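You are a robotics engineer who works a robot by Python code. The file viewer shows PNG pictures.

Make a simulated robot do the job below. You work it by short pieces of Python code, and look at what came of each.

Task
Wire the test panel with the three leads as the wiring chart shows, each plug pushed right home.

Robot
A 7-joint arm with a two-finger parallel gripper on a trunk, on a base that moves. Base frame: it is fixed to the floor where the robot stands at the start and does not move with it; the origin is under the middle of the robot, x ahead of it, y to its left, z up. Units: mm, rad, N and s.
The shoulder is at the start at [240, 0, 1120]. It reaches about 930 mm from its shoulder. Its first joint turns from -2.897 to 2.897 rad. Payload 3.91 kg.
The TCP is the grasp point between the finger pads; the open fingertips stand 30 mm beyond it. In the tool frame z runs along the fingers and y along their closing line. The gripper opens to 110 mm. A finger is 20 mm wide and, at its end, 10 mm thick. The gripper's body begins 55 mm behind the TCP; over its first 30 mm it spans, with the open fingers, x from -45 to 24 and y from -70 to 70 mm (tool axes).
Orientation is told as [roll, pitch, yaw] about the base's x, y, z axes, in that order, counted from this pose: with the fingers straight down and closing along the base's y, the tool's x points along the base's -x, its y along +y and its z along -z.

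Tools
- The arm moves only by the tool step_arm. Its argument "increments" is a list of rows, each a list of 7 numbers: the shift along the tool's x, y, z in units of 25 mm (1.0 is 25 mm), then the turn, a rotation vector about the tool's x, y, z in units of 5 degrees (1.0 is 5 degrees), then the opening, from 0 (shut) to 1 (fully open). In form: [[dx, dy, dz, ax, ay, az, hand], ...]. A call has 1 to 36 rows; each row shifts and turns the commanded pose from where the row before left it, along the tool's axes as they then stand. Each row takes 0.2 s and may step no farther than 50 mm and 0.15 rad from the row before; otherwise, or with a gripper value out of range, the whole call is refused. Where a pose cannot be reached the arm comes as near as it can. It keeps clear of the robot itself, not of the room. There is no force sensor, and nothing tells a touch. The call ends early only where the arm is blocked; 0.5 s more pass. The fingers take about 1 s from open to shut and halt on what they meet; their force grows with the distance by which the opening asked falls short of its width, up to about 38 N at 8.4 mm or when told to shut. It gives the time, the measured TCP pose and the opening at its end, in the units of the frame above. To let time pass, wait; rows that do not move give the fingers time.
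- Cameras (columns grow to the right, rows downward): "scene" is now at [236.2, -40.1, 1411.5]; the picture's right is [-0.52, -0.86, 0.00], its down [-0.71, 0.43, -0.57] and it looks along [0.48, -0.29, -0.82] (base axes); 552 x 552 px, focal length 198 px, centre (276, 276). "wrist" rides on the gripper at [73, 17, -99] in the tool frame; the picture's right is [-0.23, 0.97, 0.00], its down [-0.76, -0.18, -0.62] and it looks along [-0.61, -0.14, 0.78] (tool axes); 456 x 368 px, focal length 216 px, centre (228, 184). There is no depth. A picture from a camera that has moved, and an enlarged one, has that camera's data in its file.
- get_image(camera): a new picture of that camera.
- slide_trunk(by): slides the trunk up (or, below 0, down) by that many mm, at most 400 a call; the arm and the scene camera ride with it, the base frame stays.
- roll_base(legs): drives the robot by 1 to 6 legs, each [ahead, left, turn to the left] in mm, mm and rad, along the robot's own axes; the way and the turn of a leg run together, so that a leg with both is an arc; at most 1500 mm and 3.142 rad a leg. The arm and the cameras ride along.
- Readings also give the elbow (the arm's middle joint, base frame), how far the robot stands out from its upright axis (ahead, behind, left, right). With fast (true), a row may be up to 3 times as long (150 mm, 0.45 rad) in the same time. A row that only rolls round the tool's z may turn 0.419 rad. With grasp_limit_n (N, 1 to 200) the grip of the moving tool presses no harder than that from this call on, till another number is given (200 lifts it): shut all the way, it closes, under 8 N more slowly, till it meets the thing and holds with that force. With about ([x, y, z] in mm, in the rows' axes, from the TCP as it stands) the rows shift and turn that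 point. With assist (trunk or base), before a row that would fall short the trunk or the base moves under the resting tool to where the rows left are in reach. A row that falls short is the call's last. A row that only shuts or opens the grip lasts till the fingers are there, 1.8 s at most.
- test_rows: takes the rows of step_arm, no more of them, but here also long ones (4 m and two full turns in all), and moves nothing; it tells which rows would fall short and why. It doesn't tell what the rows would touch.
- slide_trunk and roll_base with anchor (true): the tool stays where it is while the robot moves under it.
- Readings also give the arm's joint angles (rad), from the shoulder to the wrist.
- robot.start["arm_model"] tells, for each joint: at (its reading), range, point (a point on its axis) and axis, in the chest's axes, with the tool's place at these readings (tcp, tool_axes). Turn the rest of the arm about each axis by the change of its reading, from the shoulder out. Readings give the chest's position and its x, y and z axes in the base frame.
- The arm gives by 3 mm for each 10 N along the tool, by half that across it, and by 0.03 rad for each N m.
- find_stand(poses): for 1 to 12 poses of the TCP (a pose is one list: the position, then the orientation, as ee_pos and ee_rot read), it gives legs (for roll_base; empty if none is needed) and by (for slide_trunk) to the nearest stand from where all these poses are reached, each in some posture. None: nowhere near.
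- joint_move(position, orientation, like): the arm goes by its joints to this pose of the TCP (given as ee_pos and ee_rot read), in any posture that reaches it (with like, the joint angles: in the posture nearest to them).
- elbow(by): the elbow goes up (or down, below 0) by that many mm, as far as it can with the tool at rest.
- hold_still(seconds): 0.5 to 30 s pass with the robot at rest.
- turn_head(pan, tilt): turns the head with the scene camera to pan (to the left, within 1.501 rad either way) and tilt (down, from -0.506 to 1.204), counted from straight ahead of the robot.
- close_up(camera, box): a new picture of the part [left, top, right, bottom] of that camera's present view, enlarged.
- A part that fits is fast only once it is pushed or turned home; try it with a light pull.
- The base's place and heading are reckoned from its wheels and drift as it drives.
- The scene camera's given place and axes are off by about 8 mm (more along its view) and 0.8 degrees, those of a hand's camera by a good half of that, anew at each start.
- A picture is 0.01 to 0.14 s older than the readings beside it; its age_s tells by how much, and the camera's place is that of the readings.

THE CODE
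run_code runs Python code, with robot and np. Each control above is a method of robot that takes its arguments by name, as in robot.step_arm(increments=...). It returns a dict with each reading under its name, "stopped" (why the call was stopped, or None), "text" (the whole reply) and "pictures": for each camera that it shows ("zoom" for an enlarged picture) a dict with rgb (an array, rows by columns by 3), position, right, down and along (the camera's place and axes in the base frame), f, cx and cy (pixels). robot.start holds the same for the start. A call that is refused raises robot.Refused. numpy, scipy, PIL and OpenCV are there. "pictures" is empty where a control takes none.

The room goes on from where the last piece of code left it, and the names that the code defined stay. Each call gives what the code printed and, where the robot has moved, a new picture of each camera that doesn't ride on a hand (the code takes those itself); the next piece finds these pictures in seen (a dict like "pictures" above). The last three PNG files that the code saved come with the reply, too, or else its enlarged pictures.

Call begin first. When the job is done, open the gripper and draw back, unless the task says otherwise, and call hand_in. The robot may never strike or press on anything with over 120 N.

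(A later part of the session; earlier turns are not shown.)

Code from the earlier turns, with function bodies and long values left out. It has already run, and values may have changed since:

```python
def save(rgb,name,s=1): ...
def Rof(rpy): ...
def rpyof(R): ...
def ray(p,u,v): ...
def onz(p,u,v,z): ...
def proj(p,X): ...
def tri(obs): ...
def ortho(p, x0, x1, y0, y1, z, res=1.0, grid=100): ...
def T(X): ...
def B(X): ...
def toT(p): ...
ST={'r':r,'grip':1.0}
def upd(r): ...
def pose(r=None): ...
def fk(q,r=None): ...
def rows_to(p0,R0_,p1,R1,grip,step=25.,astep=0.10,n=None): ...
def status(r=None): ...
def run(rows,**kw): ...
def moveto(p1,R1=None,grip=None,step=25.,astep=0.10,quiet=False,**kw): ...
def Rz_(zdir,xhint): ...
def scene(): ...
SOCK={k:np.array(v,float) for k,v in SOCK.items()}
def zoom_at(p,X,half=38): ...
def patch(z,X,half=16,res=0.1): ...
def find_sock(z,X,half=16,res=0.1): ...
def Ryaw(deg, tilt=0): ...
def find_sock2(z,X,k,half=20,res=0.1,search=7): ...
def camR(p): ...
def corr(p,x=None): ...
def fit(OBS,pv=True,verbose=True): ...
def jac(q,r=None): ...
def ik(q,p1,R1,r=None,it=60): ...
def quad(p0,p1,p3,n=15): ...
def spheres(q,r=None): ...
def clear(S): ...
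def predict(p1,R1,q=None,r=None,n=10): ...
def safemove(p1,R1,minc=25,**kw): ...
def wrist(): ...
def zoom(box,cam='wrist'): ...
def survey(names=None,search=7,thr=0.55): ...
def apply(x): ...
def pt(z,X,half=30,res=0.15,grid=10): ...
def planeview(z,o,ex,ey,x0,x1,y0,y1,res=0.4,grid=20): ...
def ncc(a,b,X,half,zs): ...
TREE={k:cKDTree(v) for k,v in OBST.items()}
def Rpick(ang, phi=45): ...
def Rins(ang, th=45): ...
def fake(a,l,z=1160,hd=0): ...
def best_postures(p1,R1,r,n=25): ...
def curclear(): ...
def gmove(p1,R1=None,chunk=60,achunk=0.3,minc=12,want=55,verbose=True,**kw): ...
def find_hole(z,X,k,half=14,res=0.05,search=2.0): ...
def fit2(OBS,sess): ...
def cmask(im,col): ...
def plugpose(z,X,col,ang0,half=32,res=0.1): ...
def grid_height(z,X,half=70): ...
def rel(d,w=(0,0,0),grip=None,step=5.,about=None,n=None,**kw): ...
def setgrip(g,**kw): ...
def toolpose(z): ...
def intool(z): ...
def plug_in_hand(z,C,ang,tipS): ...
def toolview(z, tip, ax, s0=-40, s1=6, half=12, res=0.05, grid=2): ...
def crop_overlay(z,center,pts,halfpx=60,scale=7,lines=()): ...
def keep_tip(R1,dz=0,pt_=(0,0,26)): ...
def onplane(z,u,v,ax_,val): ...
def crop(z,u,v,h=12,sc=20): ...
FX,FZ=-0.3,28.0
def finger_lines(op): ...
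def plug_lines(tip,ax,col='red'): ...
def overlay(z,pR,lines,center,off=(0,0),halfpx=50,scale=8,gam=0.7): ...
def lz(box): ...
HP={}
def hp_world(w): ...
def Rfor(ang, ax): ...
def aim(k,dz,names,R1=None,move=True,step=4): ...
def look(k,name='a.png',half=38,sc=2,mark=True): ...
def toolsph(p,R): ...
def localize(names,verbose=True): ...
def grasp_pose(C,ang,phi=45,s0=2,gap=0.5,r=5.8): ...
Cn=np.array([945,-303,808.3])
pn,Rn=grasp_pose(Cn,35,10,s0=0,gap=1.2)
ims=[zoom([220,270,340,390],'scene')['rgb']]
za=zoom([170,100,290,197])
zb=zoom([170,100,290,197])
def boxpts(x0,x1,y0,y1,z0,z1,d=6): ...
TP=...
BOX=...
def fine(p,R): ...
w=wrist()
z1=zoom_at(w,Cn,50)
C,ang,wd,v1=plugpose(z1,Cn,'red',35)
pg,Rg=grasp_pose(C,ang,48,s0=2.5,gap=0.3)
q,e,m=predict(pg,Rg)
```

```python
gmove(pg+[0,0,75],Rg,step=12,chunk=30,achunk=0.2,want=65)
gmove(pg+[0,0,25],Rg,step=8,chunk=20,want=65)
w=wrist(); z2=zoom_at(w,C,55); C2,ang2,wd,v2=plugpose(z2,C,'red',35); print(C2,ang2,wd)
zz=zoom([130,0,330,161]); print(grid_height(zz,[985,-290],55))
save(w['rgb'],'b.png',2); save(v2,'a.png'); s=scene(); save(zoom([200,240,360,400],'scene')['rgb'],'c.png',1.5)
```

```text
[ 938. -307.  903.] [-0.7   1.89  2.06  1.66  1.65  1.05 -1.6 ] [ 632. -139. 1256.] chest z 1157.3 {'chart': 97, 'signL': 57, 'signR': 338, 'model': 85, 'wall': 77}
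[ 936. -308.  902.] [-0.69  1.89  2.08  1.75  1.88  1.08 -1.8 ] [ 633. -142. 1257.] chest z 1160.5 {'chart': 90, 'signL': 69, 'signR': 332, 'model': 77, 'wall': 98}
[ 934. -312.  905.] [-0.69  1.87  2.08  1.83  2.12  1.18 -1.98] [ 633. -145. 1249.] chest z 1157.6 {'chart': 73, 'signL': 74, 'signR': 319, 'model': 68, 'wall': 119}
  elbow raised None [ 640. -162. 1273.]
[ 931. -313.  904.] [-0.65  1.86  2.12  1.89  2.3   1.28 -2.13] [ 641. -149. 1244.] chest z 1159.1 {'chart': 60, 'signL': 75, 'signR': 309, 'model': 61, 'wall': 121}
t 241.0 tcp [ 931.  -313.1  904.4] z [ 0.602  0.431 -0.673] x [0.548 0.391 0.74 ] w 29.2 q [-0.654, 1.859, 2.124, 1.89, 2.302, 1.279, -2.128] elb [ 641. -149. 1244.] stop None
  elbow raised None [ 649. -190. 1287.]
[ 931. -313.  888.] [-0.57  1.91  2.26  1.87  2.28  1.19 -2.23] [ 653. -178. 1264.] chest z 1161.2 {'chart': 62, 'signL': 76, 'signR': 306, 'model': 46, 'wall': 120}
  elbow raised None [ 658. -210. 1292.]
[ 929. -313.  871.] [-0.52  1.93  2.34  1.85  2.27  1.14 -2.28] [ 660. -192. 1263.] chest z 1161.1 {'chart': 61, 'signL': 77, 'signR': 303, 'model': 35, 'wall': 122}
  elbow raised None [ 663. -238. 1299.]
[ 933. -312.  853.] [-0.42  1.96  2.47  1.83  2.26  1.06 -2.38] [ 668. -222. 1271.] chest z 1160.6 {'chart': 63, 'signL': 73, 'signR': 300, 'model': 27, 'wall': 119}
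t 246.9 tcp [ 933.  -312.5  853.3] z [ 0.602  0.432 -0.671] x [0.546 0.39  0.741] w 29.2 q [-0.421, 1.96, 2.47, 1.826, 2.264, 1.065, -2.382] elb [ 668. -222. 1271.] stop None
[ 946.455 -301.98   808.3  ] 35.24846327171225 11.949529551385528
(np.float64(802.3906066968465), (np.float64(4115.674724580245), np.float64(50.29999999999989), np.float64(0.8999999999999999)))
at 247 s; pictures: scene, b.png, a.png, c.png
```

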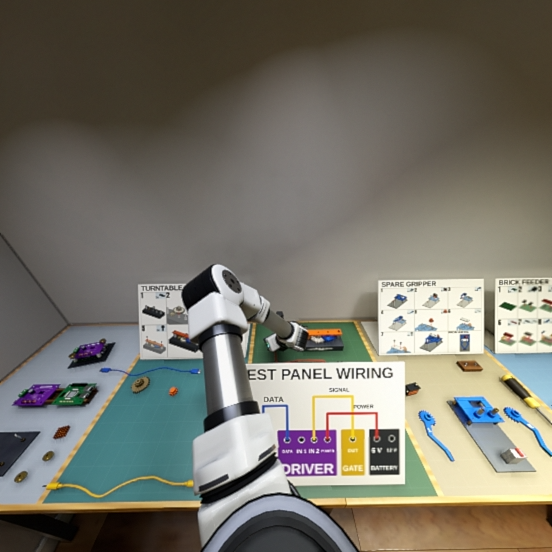

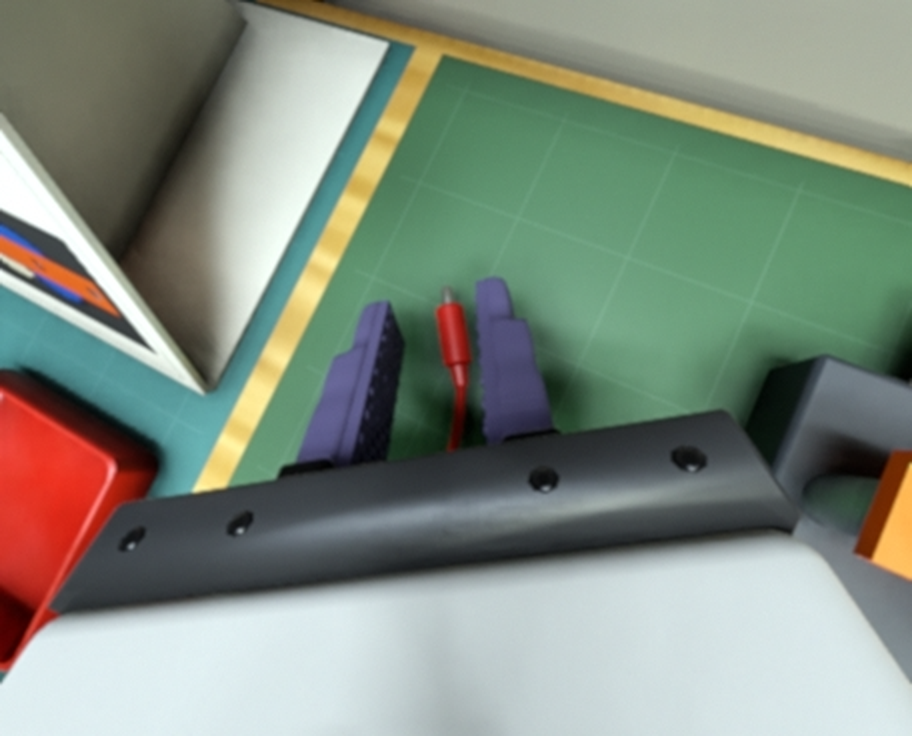

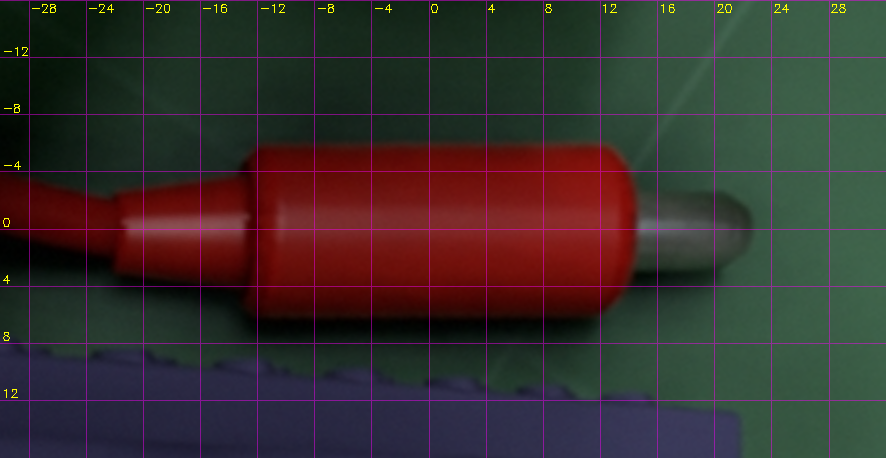

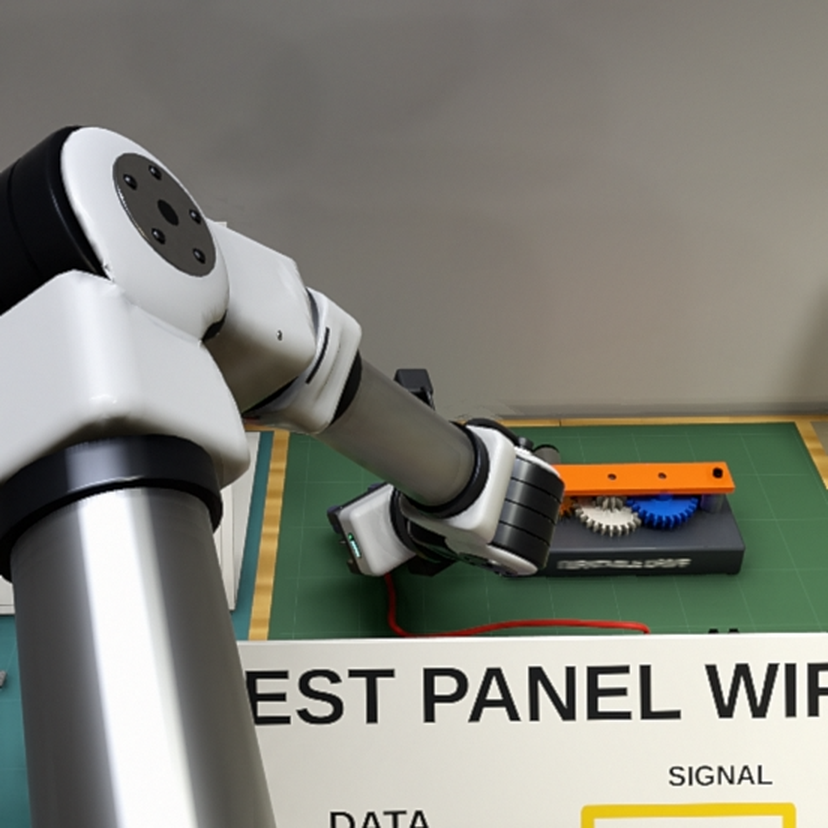

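```python
C=np.array([946.3,-302.0,808.4]); ang=35.25
pg,Rg=grasp_pose(C,ang,48,s0=2.8,gap=0.3,r=6)
gmove(pg+[0,0,7],Rg,step=6,chunk=20,want=50,verbose=False)
def measure_lying(C,col,ang,r,gridX=None):
    # plug pose in the tool frame, with the camera's height taken from the mat's grid
    D=np.array([np.cos(np.radians(ang)),np.sin(np.radians(ang)),0])
    zz=zoom([120,0,340,178]); zt,b=grid_height(zz,C+D*35 if gridX is None else gridX,60)
    z=zoom([165,96,285,193]); Cc,a,wd,v=plugpose(z,[C[0],C[1],zt+r],col,ang)
    p,R=toolpose(z); low=(p+R@[FX-10,0,FZ])[2]-zt; tipc=p+R@[FX,0,FZ]
    D=np.array([np.cos(np.radians(a)),np.sin(np.radians(a)),0]); N=np.array([-D[1],D[0],0])
    print('table',round(zt,2),b[1:],'C',Cc.round(2),'ang',round(a,2),'wd',round(wd,2),'corner gap',round(low,2),'s0',round((tipc-Cc)@D,2),'side',round((tipc-Cc)@N,2),'yaw err',round(np.degrees(R[:,1]@D),2))
    return dict(z=z,C=Cc,ang=a,gap=low,s0=(tipc-Cc)@D,side=(tipc-Cc)@N,D=D,N=N,view=v,yaw=R[:,1]@D)
m=measure_lying(C,'red',ang,6)
rel(-m['N']*m['side']+m['D']*(2.8-m['s0'])+[0,0,0.3-m['gap']],step=3); status()
m=measure_lying(C,'red',ang,6); print(curclear()); save(m['z']['rgb'],'a.png',2)
```

```text
t 247.8 tcp [ 931.7 -312.   836.6] z [ 0.615  0.426 -0.664] x [0.542 0.383 0.748] w 29.2 q [-0.473, 1.878, 2.409, 1.813, 2.34, 1.124, -2.354] elb [ 668. -197. 1243.] stop None
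table 801.79 (np.float64(50.1499999999999), np.float64(0.8999999999999999)) C [ 947.56 -301.64  807.79] ang 34.11 wd 11.66 corner gap 8.81 s0 0.62 side -0.01 yaw err 0.85
t 248.6 tcp [ 934.  -311.4  829.4] z [ 0.612  0.426 -0.666] x [0.544 0.385 0.746] w 29.2 q [-0.529, 1.798, 2.337, 1.792, 2.393, 1.176, -2.293] elb [ 666. -181. 1217.] stop None
table 800.51 (np.float64(49.74999999999992), np.float64(0.7500000000000001)) C [ 947.81 -301.86  806.51] ang 32.71 wd 11.1 corner gap 1.22 s0 2.87 side 0.35 yaw err 2.32
{'chart': 38, 'signL': 64, 'signR': 297, 'model': 27, 'wall': 117}
at 249 s; pictures: scene, a.png
```

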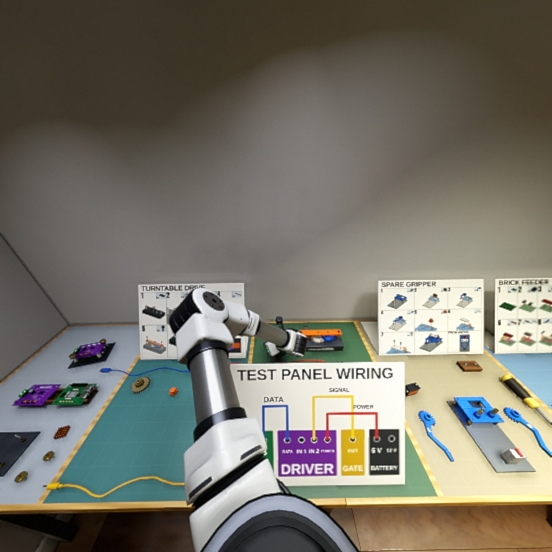

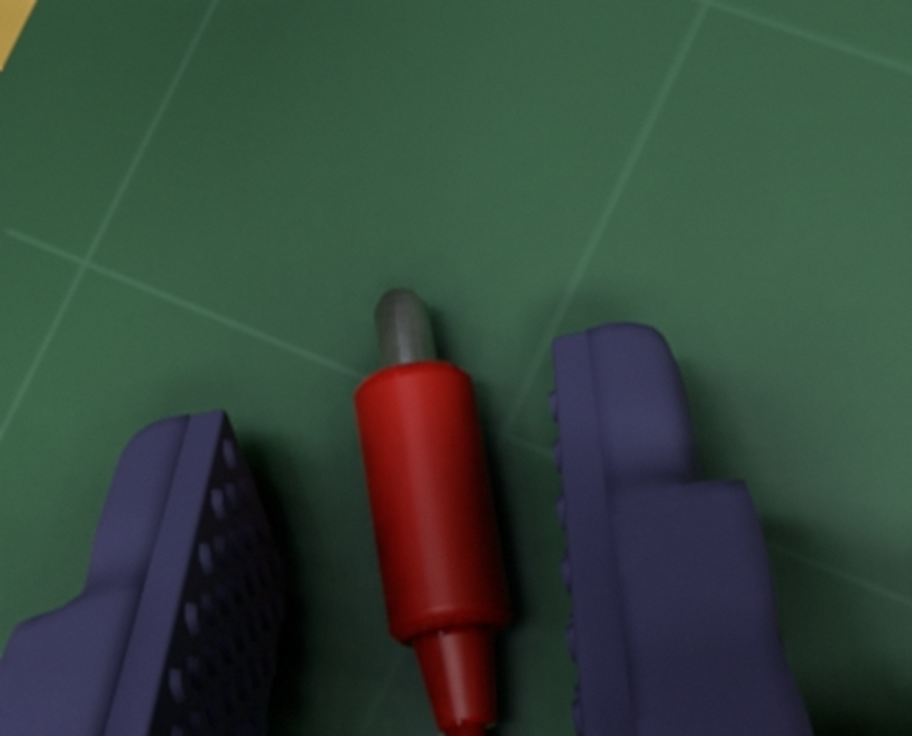

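```python
rel([0,0,-1.0]); 
zz=zoom([120,0,340,178]); zt,b=grid_height(zz,C+m['D']*35,60); z4=zoom([165,96,285,193]); p,R=toolpose(z4); print(zt,b,'gap',(p+R@[FX-10,0,FZ])[2]-zt)
setgrip(0); upd(robot.hold_still(seconds=0.5)); status()
zz=zoom([120,0,340,178]); zt,b=grid_height(zz,C+m['D']*35,60); z5=zoom([165,96,285,193]); p,R=toolpose(z5); print(zt,b,'gap',(p+R@[FX-10,0,FZ])[2]-zt)
def inhand_guess(z,zax,sT):
    p,R=toolpose(z); d=R[:,2].copy(); d[2]=0; d/=np.linalg.norm(d)
    f=p+R@[FX,0,FZ]; t=f+d*sT; t[2]=zax
    ax=R.T@d; return R.T@(t-p),ax
tip,ax=inhand_guess(z5,zt+6,19.5); print(tip,ax)
rel([0,0,25],step=6); status(); z6=zoom([165,96,285,193])
save(np.vstack([toolview(z,tip,ax) for z in(z4,z5,z6)]),'a.png')
```

```text
800.8321651347845 (np.float64(4229.038855748258), np.float64(49.849999999999916), np.float64(1.05)) gap -0.14128513993966862
t 250.5 tcp [ 932.9 -310.3  828.7] z [ 0.612  0.426 -0.666] x [0.544 0.385 0.746] w 10.1 q [-0.552, 1.77, 2.311, 1.791, 2.414, 1.197, -2.271] elb [ 663. -173. 1210.] stop None
800.6755908872519 (np.float64(4849.366840370732), np.float64(49.79999999999992), np.float64(0.8999999999999999)) gap 0.018053607107731295
[11.562  0.046 43.551] [0.665 0.003 0.747]
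t 252.0 tcp [ 933.1 -310.1  853.4] z [ 0.612  0.426 -0.666] x [0.544 0.385 0.746] w 10.1 q [-0.583, 1.817, 2.258, 1.833, 2.375, 1.216, -2.231] elb [ 656. -167. 1223.] stop None
at 252 s; pictures: scene, a.png
```

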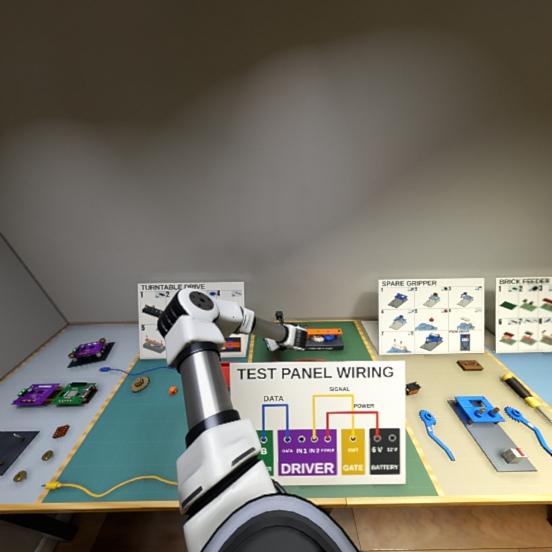

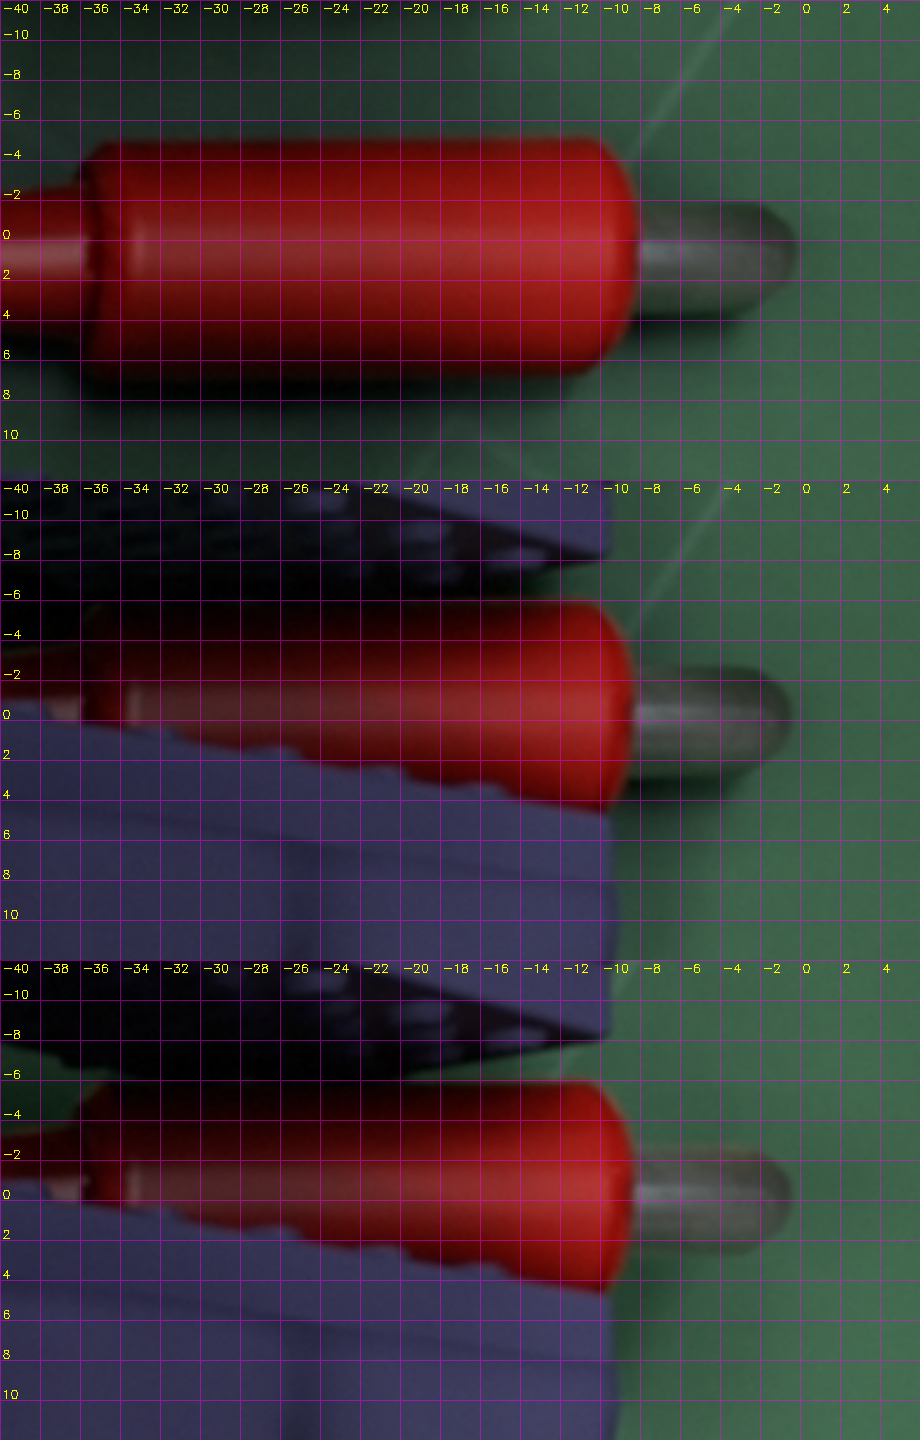

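```python
HP.update(tip=tip-0.9*ax,ax=ax.copy())
gmove([925,-330,930],Rpick(30,40),step=10,chunk=40,verbose=False)
gmove([890,-420,1010],Rpick(10,15),step=12,chunk=50,verbose=False)
ims=[zoom([220,260,360,400],'scene')['rgb']]
gmove([850,-560,1020],Rins(0,15),step=12,chunk=50,verbose=False,want=65)
ims.append(zoom([220,260,360,400],'scene')['rgb'])
RI=Rfor(0,HP['ax'])
gmove(SOCK['6V']+[0,0,70]-RI@HP['tip'],RI,step=10,chunk=35,want=65)
ims.append(zoom([260,260,400,400],'scene')['rgb']); save(np.hstack(ims),'a.png')
w=wrist(); save(w['rgb'][::-1,::-1].copy(),'b.png',2); z7=zoom([165,96,285,193]); save(np.vstack([toolview(z,tip,ax) for z in(z6,z7)]),'c.png')
print(fine(SOCK['6V']+[0,0,-10]-RI@HP['tip'],RI))
```

```text
t 254.7 tcp [ 924.8 -329.1  930.3] z [ 0.556  0.316 -0.769] x [0.667 0.382 0.64 ] w 10.1 q [-0.733, 1.869, 1.998, 1.913, 2.162, 1.21, -1.918] elb [ 628. -131. 1255.] stop None
t 258.5 tcp [ 889.8 -421.6 1008.3] z [ 0.256  0.048 -0.966] x [0.951 0.167 0.26 ] w 10.1 q [-0.714, 1.878, 1.696, 1.806, 1.555, 1.3, -1.278] elb [ 630. -142. 1265.] stop None
t 262.7 tcp [ 851.5 -558.6 1021.8] z [-0.253  0.006 -0.967] x [ 0.967 -0.007 -0.253] w 10.1 q [-0.309, 1.772, 1.66, 1.37, 1.138, 1.656, -1.042] elb [ 694. -265. 1230.] stop None
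  elbow raised None [ 688. -268. 1249.]
[ 838. -582. 1000.] [-0.22  1.76  1.76  1.25  0.98  1.68 -1.  ] [ 701. -298. 1220.] chest z 1159.7 {'chart': 75, 'signL': 246, 'signR': 115, 'model': 136, 'wall': 102}
  elbow raised None [ 688. -318. 1274.]
[ 825. -600.  979.] [-0.09  1.84  2.04  1.14  0.67  1.65 -0.87] [ 699. -340. 1239.] chest z 1158.8 {'chart': 91, 'signL': 266, 'signR': 91, 'model': 131, 'wall': 86}
  elbow raised None [ 689. -365. 1271.]
[ 812. -622.  956.] [ 0.04  1.79  2.18  1.    0.49  1.72 -0.8 ] [ 699. -382. 1216.] chest z 1157.9 {'chart': 72, 'signL': 275, 'signR': 66, 'model': 100, 'wall': 76}
t 268.9 tcp [ 811.6 -622.4  955.6] z [-0.665  0.003 -0.747] x [ 0.747  0.    -0.665] w 10.1 q [0.037, 1.794, 2.18, 0.998, 0.489, 1.716, -0.803] elb [ 699. -382. 1216.] stop None
{'mbase': (56, 'cam'), 'bar': (25, 'cam'), 'signR': 53}
at 269 s; pictures: scene, a.png, b.png, c.png
```

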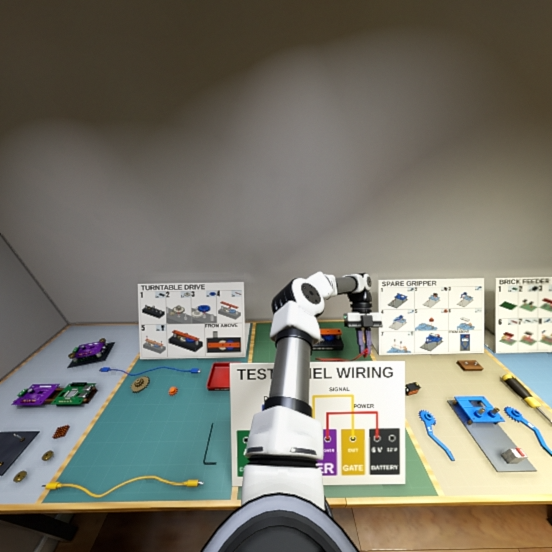

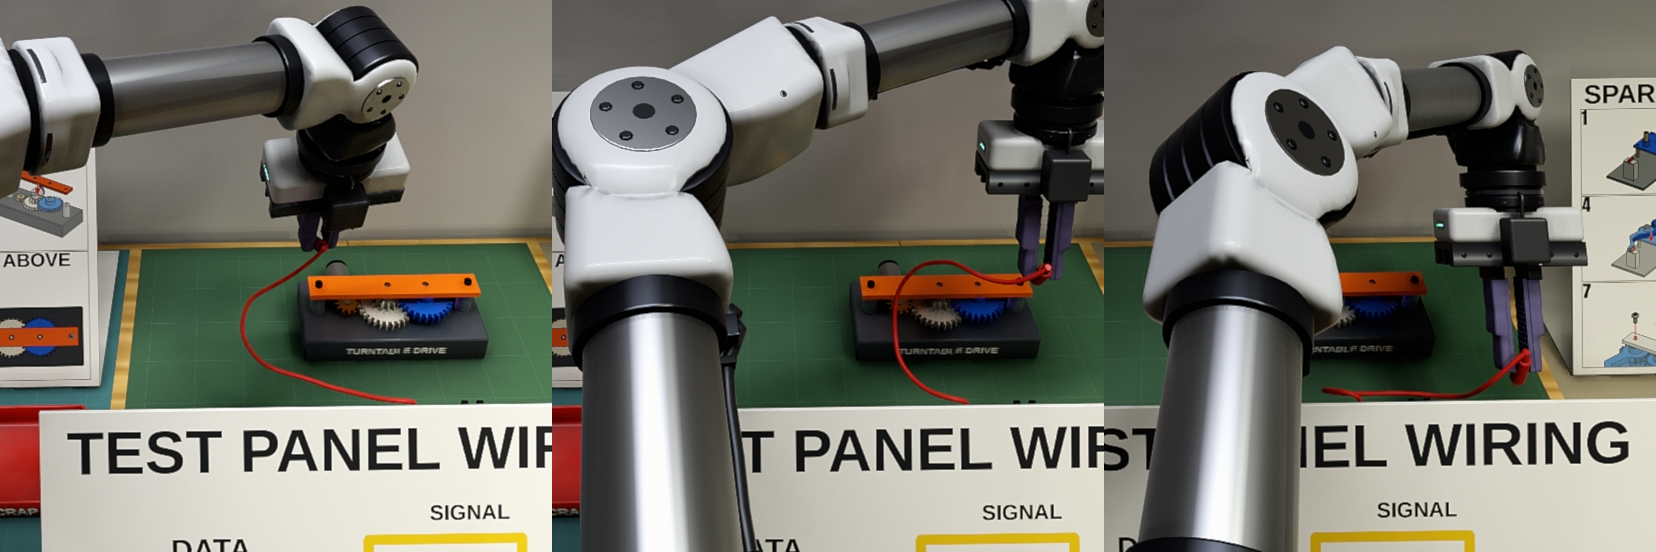

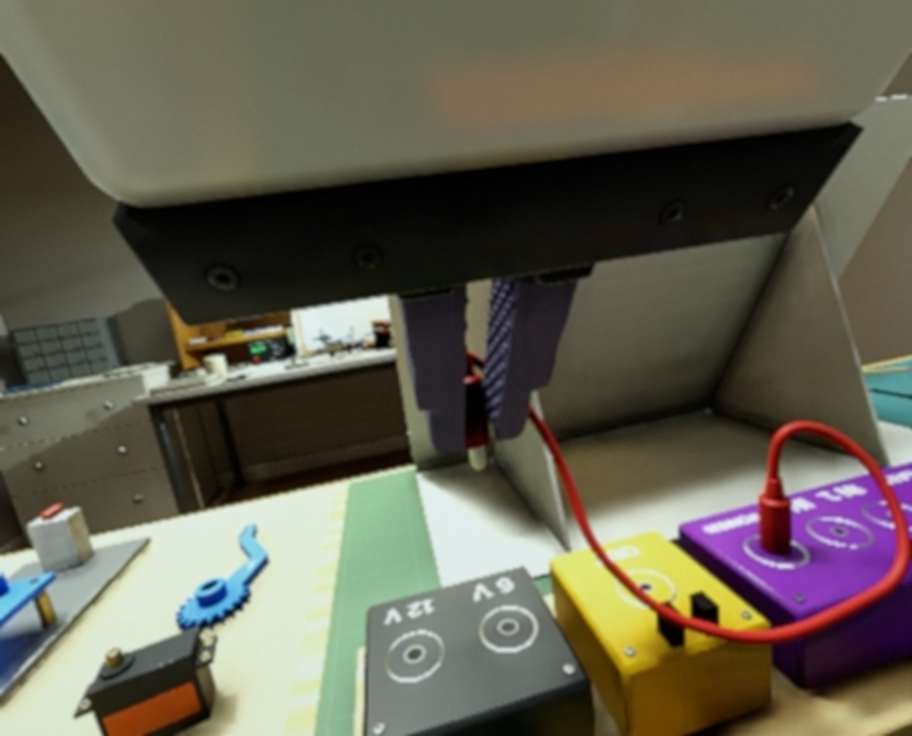

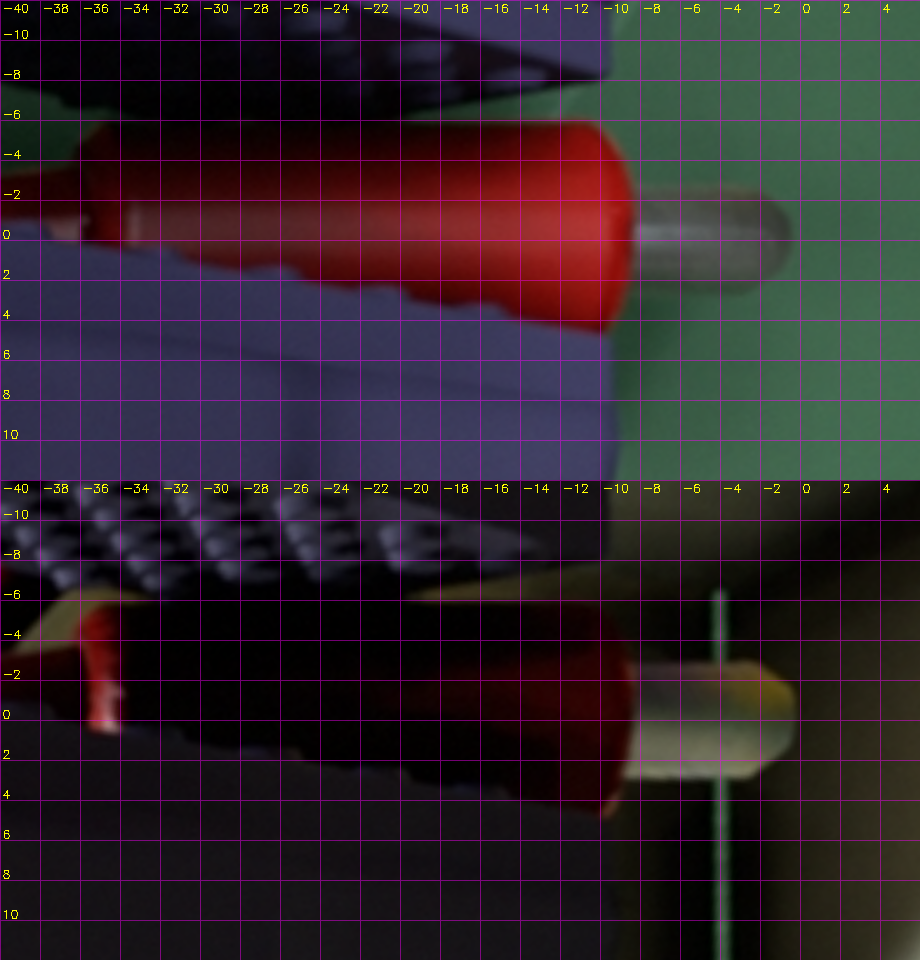

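```python
gmove([820,-560,1050],Rins(0,20),step=12,chunk=50,verbose=False)
gmove([800,-470,1110],Rins(0,5),step=12,chunk=50,verbose=False)
ims=[zoom([240,250,380,390],'scene')['rgb']]
gmove([760,-520,1110],Rins(0,5),step=12,chunk=50,verbose=False)
ims.append(zoom([240,250,380,390],'scene')['rgb'])
gmove([745,-580,1030],Rins(0,20),step=10,chunk=40,verbose=False,want=65)
ims.append(zoom([260,250,400,390],'scene')['rgb']); save(np.hstack(ims),'a.png')
w=wrist(); save(w['rgb'][::-1,::-1].copy(),'b.png',2)
```

```text
t 272.9 tcp [ 820.5 -560.5 1049.5] z [-0.342  0.004 -0.94 ] x [ 0.94   0.002 -0.342] w 10.1 q [-0.3, 1.962, 1.824, 1.41, 0.846, 1.592, -1.004] elb [ 676. -272. 1286.] stop None
t 276.8 tcp [ 798.7 -468.4 1109.9] z [-0.079  0.    -0.997] x [ 0.997 -0.002 -0.079] w 10.1 q [-0.67, 1.915, 1.445, 1.77, 1.133, 1.651, -1.134] elb [ 633. -157. 1284.] stop None
t 279.0 tcp [ 761.2 -519.2 1110.8] z [-0.091  0.    -0.996] x [ 0.996 -0.004 -0.091] w 10.1 q [-0.583, 1.941, 1.443, 1.836, 1.094, 1.616, -1.279] elb [ 645. -185. 1293.] stop None
t 282.5 tcp [ 745.  -580.  1029.8] z [-0.344  0.004 -0.939] x [ 0.939 -0.001 -0.344] w 10.1 q [-0.377, 1.785, 1.602, 1.689, 1.025, 1.613, -1.299] elb [ 687. -242. 1235.] stop None
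at 283 s; pictures: scene, a.png, b.png
```

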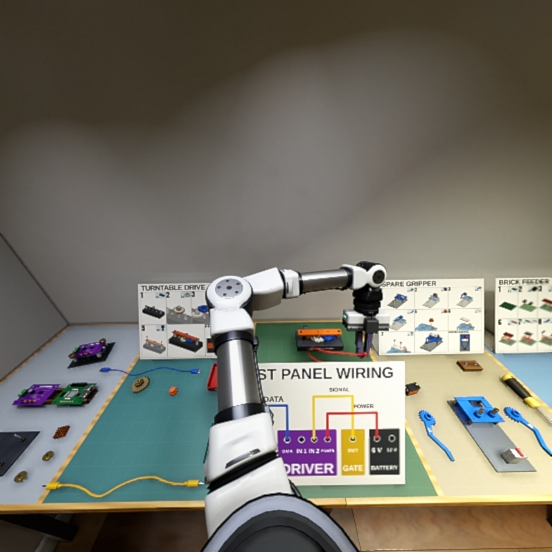

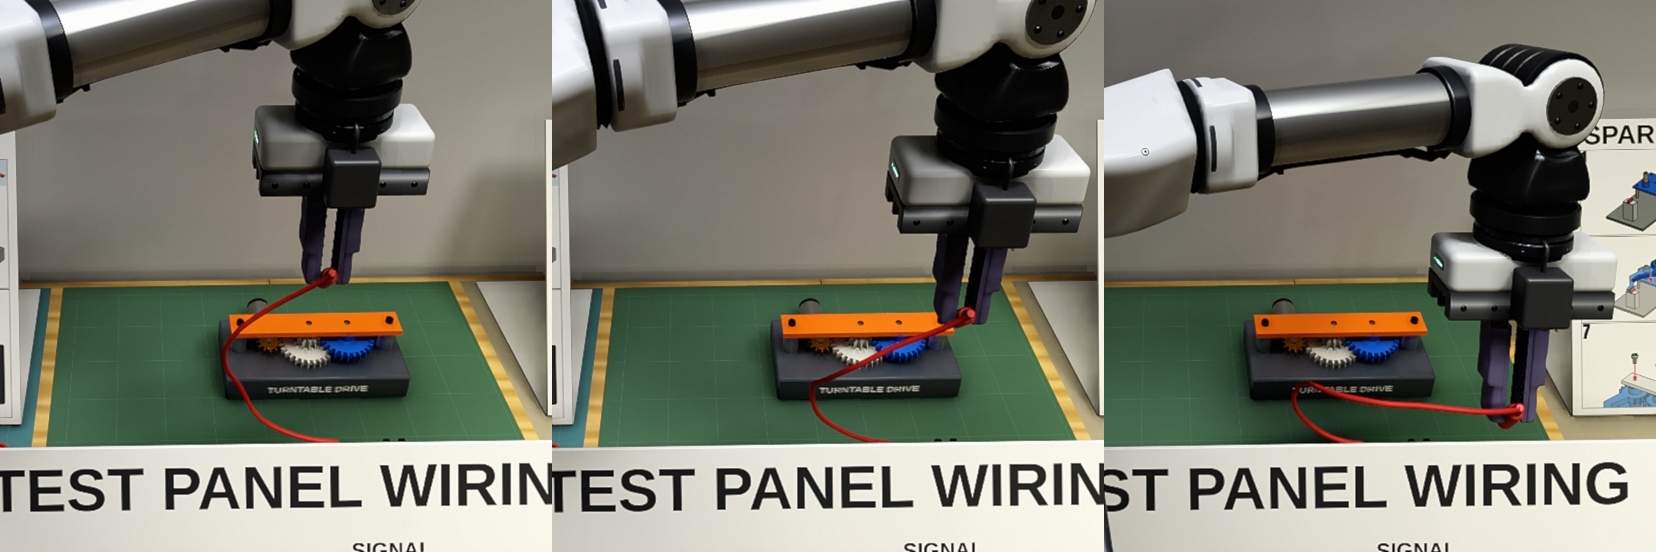

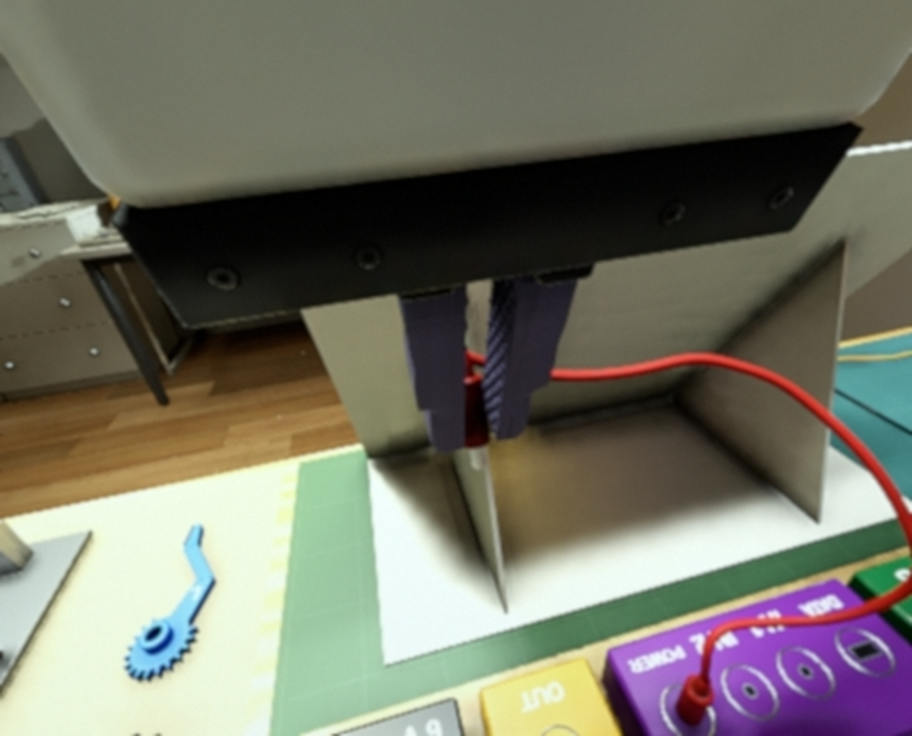

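```python
gmove([735,-680,1010],Rins(0,25),step=10,chunk=40,verbose=False,want=65)
ims=[]; w=wrist(); ims.append(w['rgb'][::-1,::-1])
gmove([725,-735,975],Rins(0,25),step=8,chunk=35,verbose=False,want=65)
w=wrist(); ims.append(w['rgb'][::-1,::-1]); print(curclear())
save(np.hstack(ims),'b.png',1.7); save(zoom([260,250,440,430],'scene')['rgb'],'a.png',1.5)
t,a=hp_world(w); print(t-a*44,np.linalg.norm(t-a*44-SOCK['PWR']-[0,0,35]))
```

```text
t 286.1 tcp [ 734.2 -678.5 1009.6] z [-0.425  0.003 -0.905] x [ 0.905  0.    -0.425] w 10.1 q [-0.103, 1.721, 1.648, 1.452, 0.986, 1.618, -1.333] elb [ 701. -337. 1209.] stop None
t 289.8 tcp [ 725.7 -734.3  975.8] z [-0.419  0.003 -0.908] x [ 0.908  0.003 -0.419] w 10.1 q [0.063, 1.765, 1.819, 1.333, 0.899, 1.492, -1.292] elb [ 700. -398. 1220.] stop None
{'chart': 74, 'signL': 310, 'signR': 122, 'model': 225, 'wall': 212}
[ 703.837 -734.277  973.864] 267.8187741979636
at 290 s; pictures: scene, b.png, a.png
```

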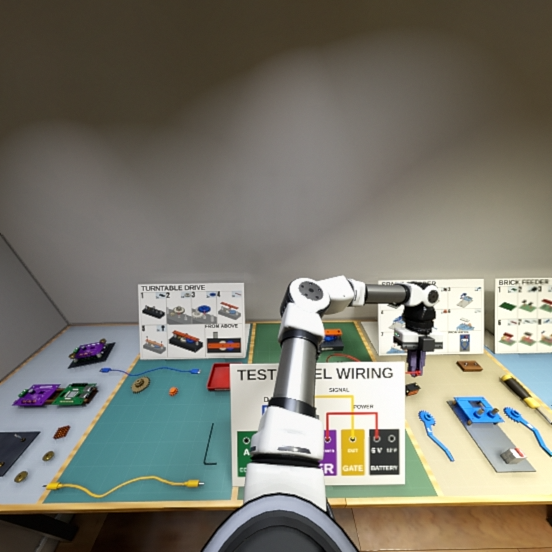

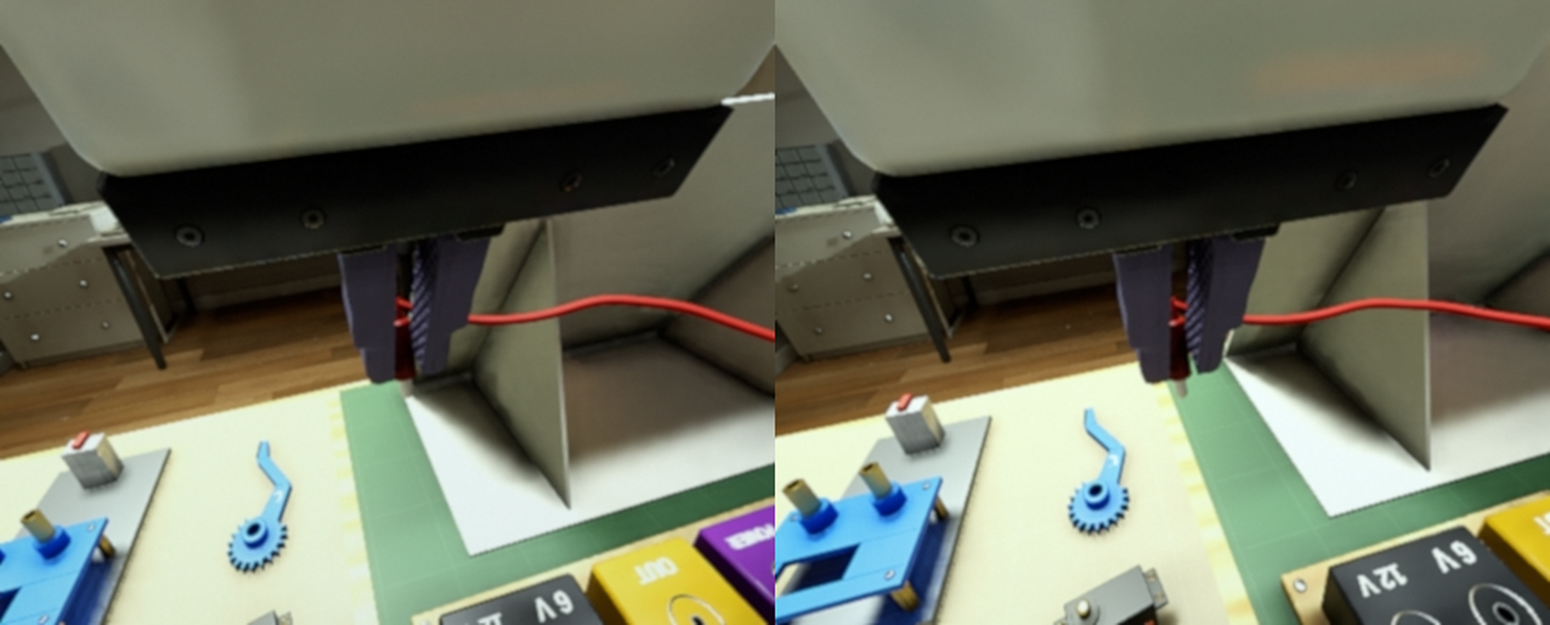

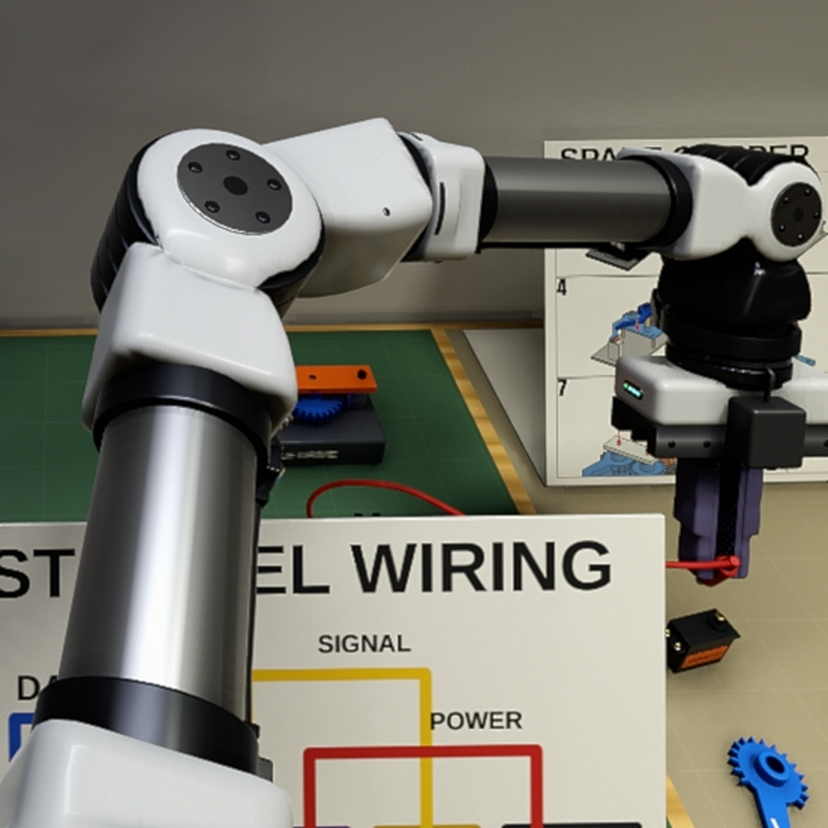

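```python
gmove([735,-730,935],Rins(0,32),step=8,chunk=35,verbose=False,want=60)
gmove([790,-690,935],Rins(0,36),step=8,chunk=35,verbose=False,want=60)
w=wrist(); ims=[w['rgb'][::-1,::-1]]
gmove(SOCK['6V']+[0,0,35]-RI@HP['tip'],RI,step=8,chunk=35,want=60,verbose=False); print(curclear())
w=wrist(); ims.append(w['rgb'][::-1,::-1]); save(np.hstack(ims),'b.png',1.7)
z7=zoom([165,96,285,193]); save(np.vstack([toolview(z,tip,ax) for z in(z6,z7)]),'c.png')
save(zoom([260,260,400,400],'scene')['rgb'],'a.png',1.3)
```

```text
t 292.7 tcp [ 734.3 -729.6  934.7] z [-0.53   0.001 -0.848] x [ 0.848  0.004 -0.53 ] w 10.1 q [0.126, 1.752, 1.997, 1.201, 0.705, 1.475, -1.121] elb [ 698. -417. 1209.] stop None
t 296.3 tcp [ 788.5 -690.2  933.4] z [-0.589  0.004 -0.808] x [ 0.808 -0.004 -0.589] w 10.1 q [0.148, 1.772, 2.166, 0.997, 0.539, 1.59, -0.892] elb [ 695. -421. 1210.] stop None
t 301.3 tcp [ 810.9 -623.1  922.6] z [-0.664 -0.001 -0.748] x [ 0.748  0.006 -0.664] w 10.1 q [0.11, 1.808, 2.382, 0.974, 0.349, 1.648, -0.702] elb [ 696. -400. 1217.] stop None
{'chart': 69, 'signL': 285, 'signR': 61, 'model': 68, 'wall': 75}
at 301 s; pictures: scene, b.png, c.png, a.png
```

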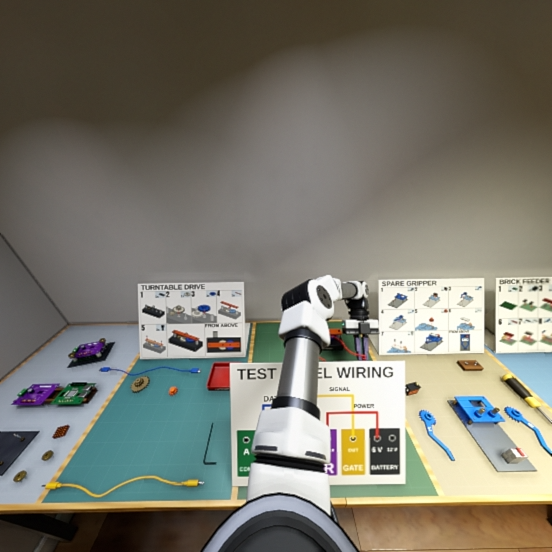

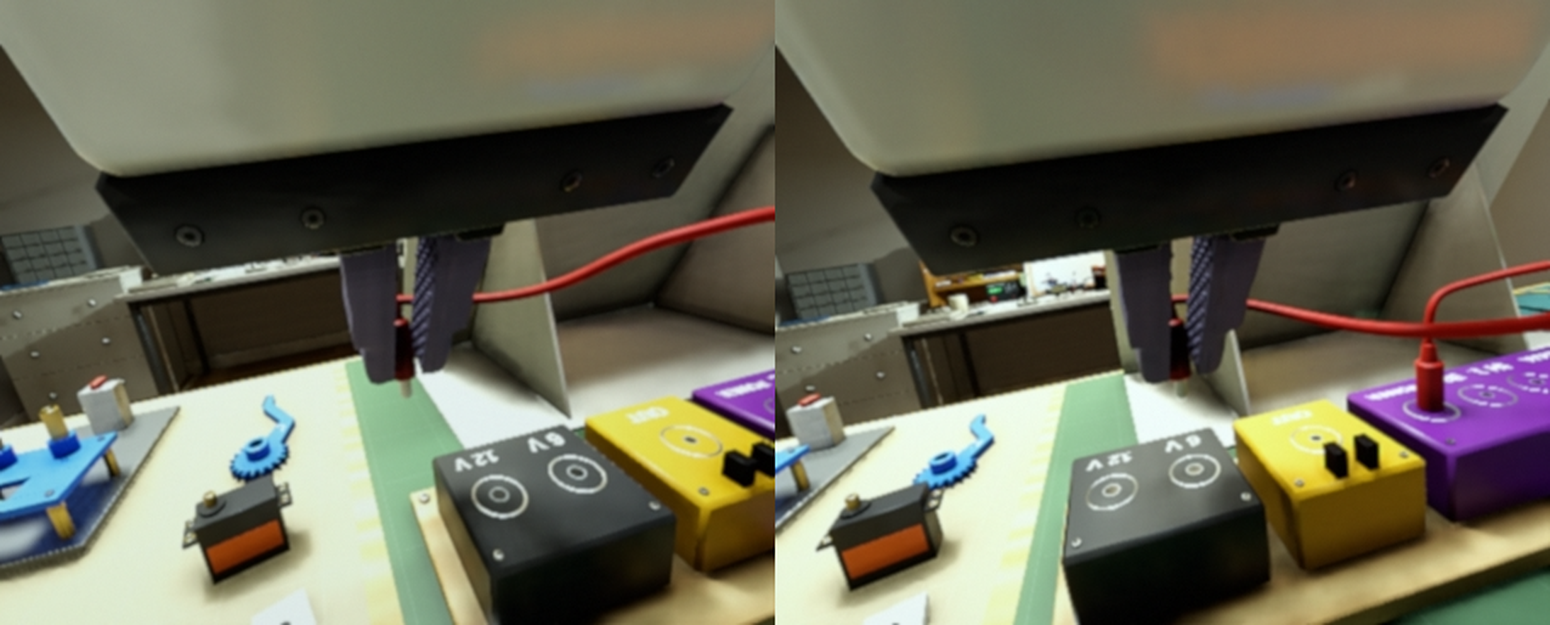

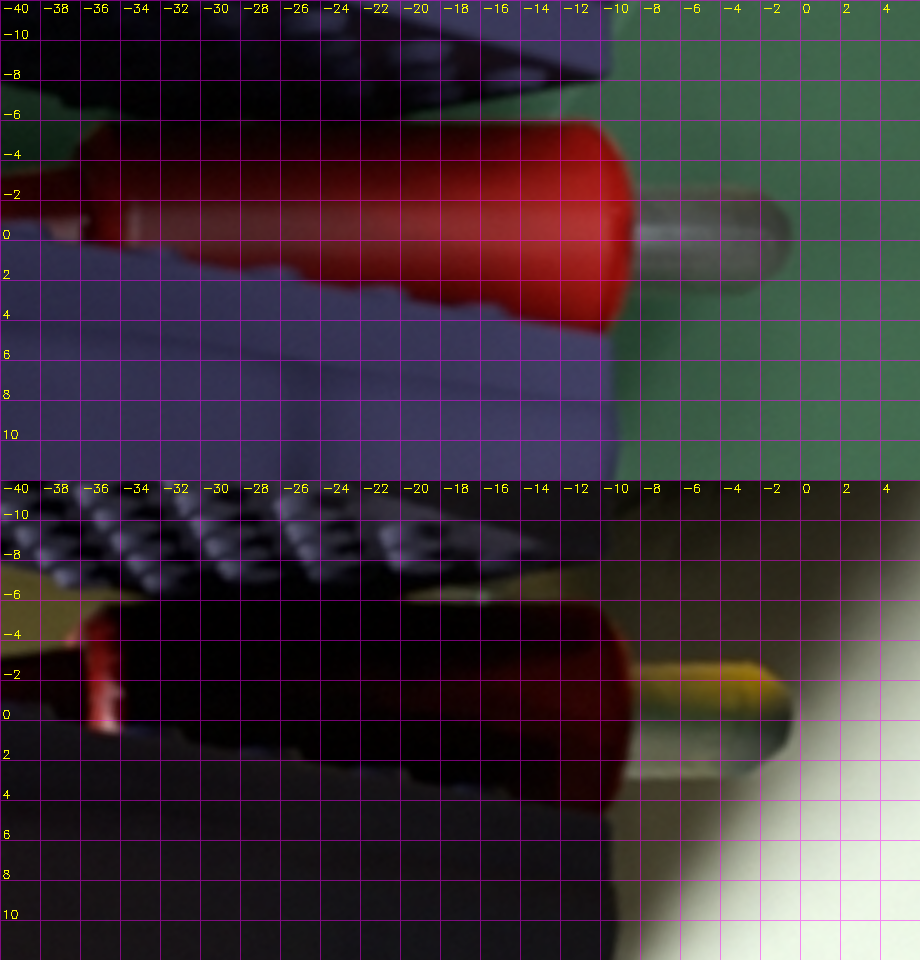

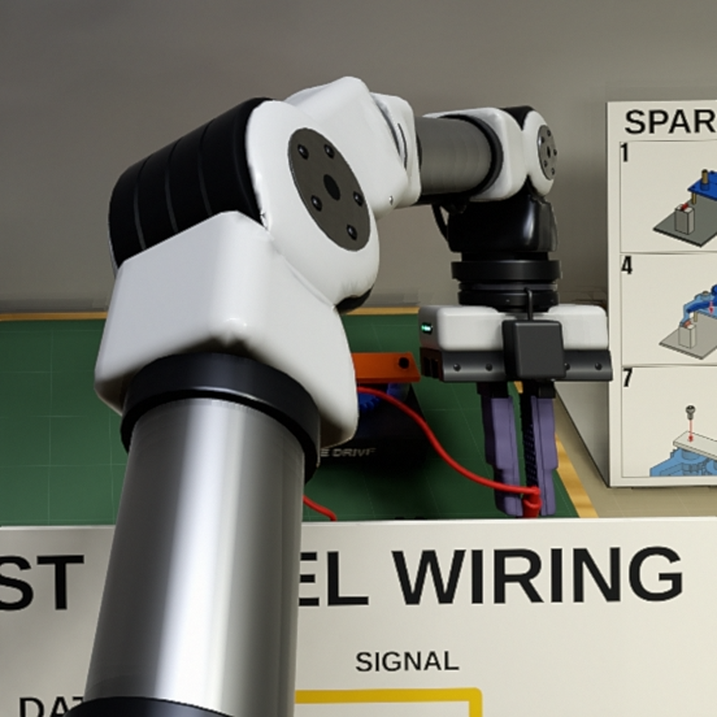

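```python
RI=Rfor(-65,HP['ax']); pf=SOCK['6V']+[0,0,-10]-RI@HP['tip']
print(fine(pf,RI),predict(pf,RI))
gmove(SOCK['6V']+[0,0,35]-RI@HP['tip'],RI,step=8,chunk=35,achunk=0.25,want=60)
w=wrist(); save(w['rgb'][::-1,::-1].copy(),'b.png',2)
save(zoom([260,260,400,400],'scene')['rgb'],'a.png',1.3)
```

```text
{'panel': (52, 'rail'), 'signR': 51} (array([0.404, 1.752, 2.468, 0.937, 0.871, 1.756, 0.092]), np.float64(5.659406907298652e-06), {'chart': 36, 'signL': 295, 'signR': 7, 'model': 72, 'wall': 77})
[ 809. -626.  922.] [ 0.16  1.74  2.28  0.89  0.55  1.78 -0.59] [ 696. -422. 1194.] chest z 1159.4 {'chart': 51, 'signL': 299, 'signR': 31, 'model': 89, 'wall': 81}
  elbow raised None [ 686. -444. 1219.]
[ 805. -630.  924.] [ 0.24  1.75  2.35  0.85  0.59  1.83 -0.39] [ 687. -449. 1203.] chest z 1159.8 {'chart': 50, 'signL': 327, 'signR': 16, 'model': 89, 'wall': 94}
  elbow raised None [ 681. -465. 1214.]
[ 803. -634.  921.] [ 0.3   1.75  2.35  0.85  0.71  1.87 -0.22] [ 682. -466. 1200.] chest z 1159.3 {'chart': 49, 'signL': 350, 'signR': 32, 'model': 93, 'wall': 113}
  elbow raised None [ 673. -485. 1214.]
[ 804. -636.  922.] [ 0.33  1.75  2.36  0.88  0.82  1.86 -0.08] [ 675. -482. 1206.] chest z 1164.4 {'chart': 55, 'signL': 363, 'signR': 52, 'model': 100, 'wall': 135}
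[ 800. -641.  923.] [0.34 1.78 2.31 0.97 0.98 1.85 0.05] [ 674. -484. 1212.] chest z 1163.0 {'chart': 62, 'signL': 369, 'signR': 81, 'model': 116, 'wall': 166}
t 309.4 tcp [ 799.9 -641.1  923.5] z [-0.274  0.605 -0.747] x [ 0.316 -0.677 -0.665] w 10.1 q [0.339, 1.775, 2.306, 0.974, 0.976, 1.852, 0.051] elb [ 674. -484. 1212.] stop None
at 309 s; pictures: scene, b.png, a.png
```

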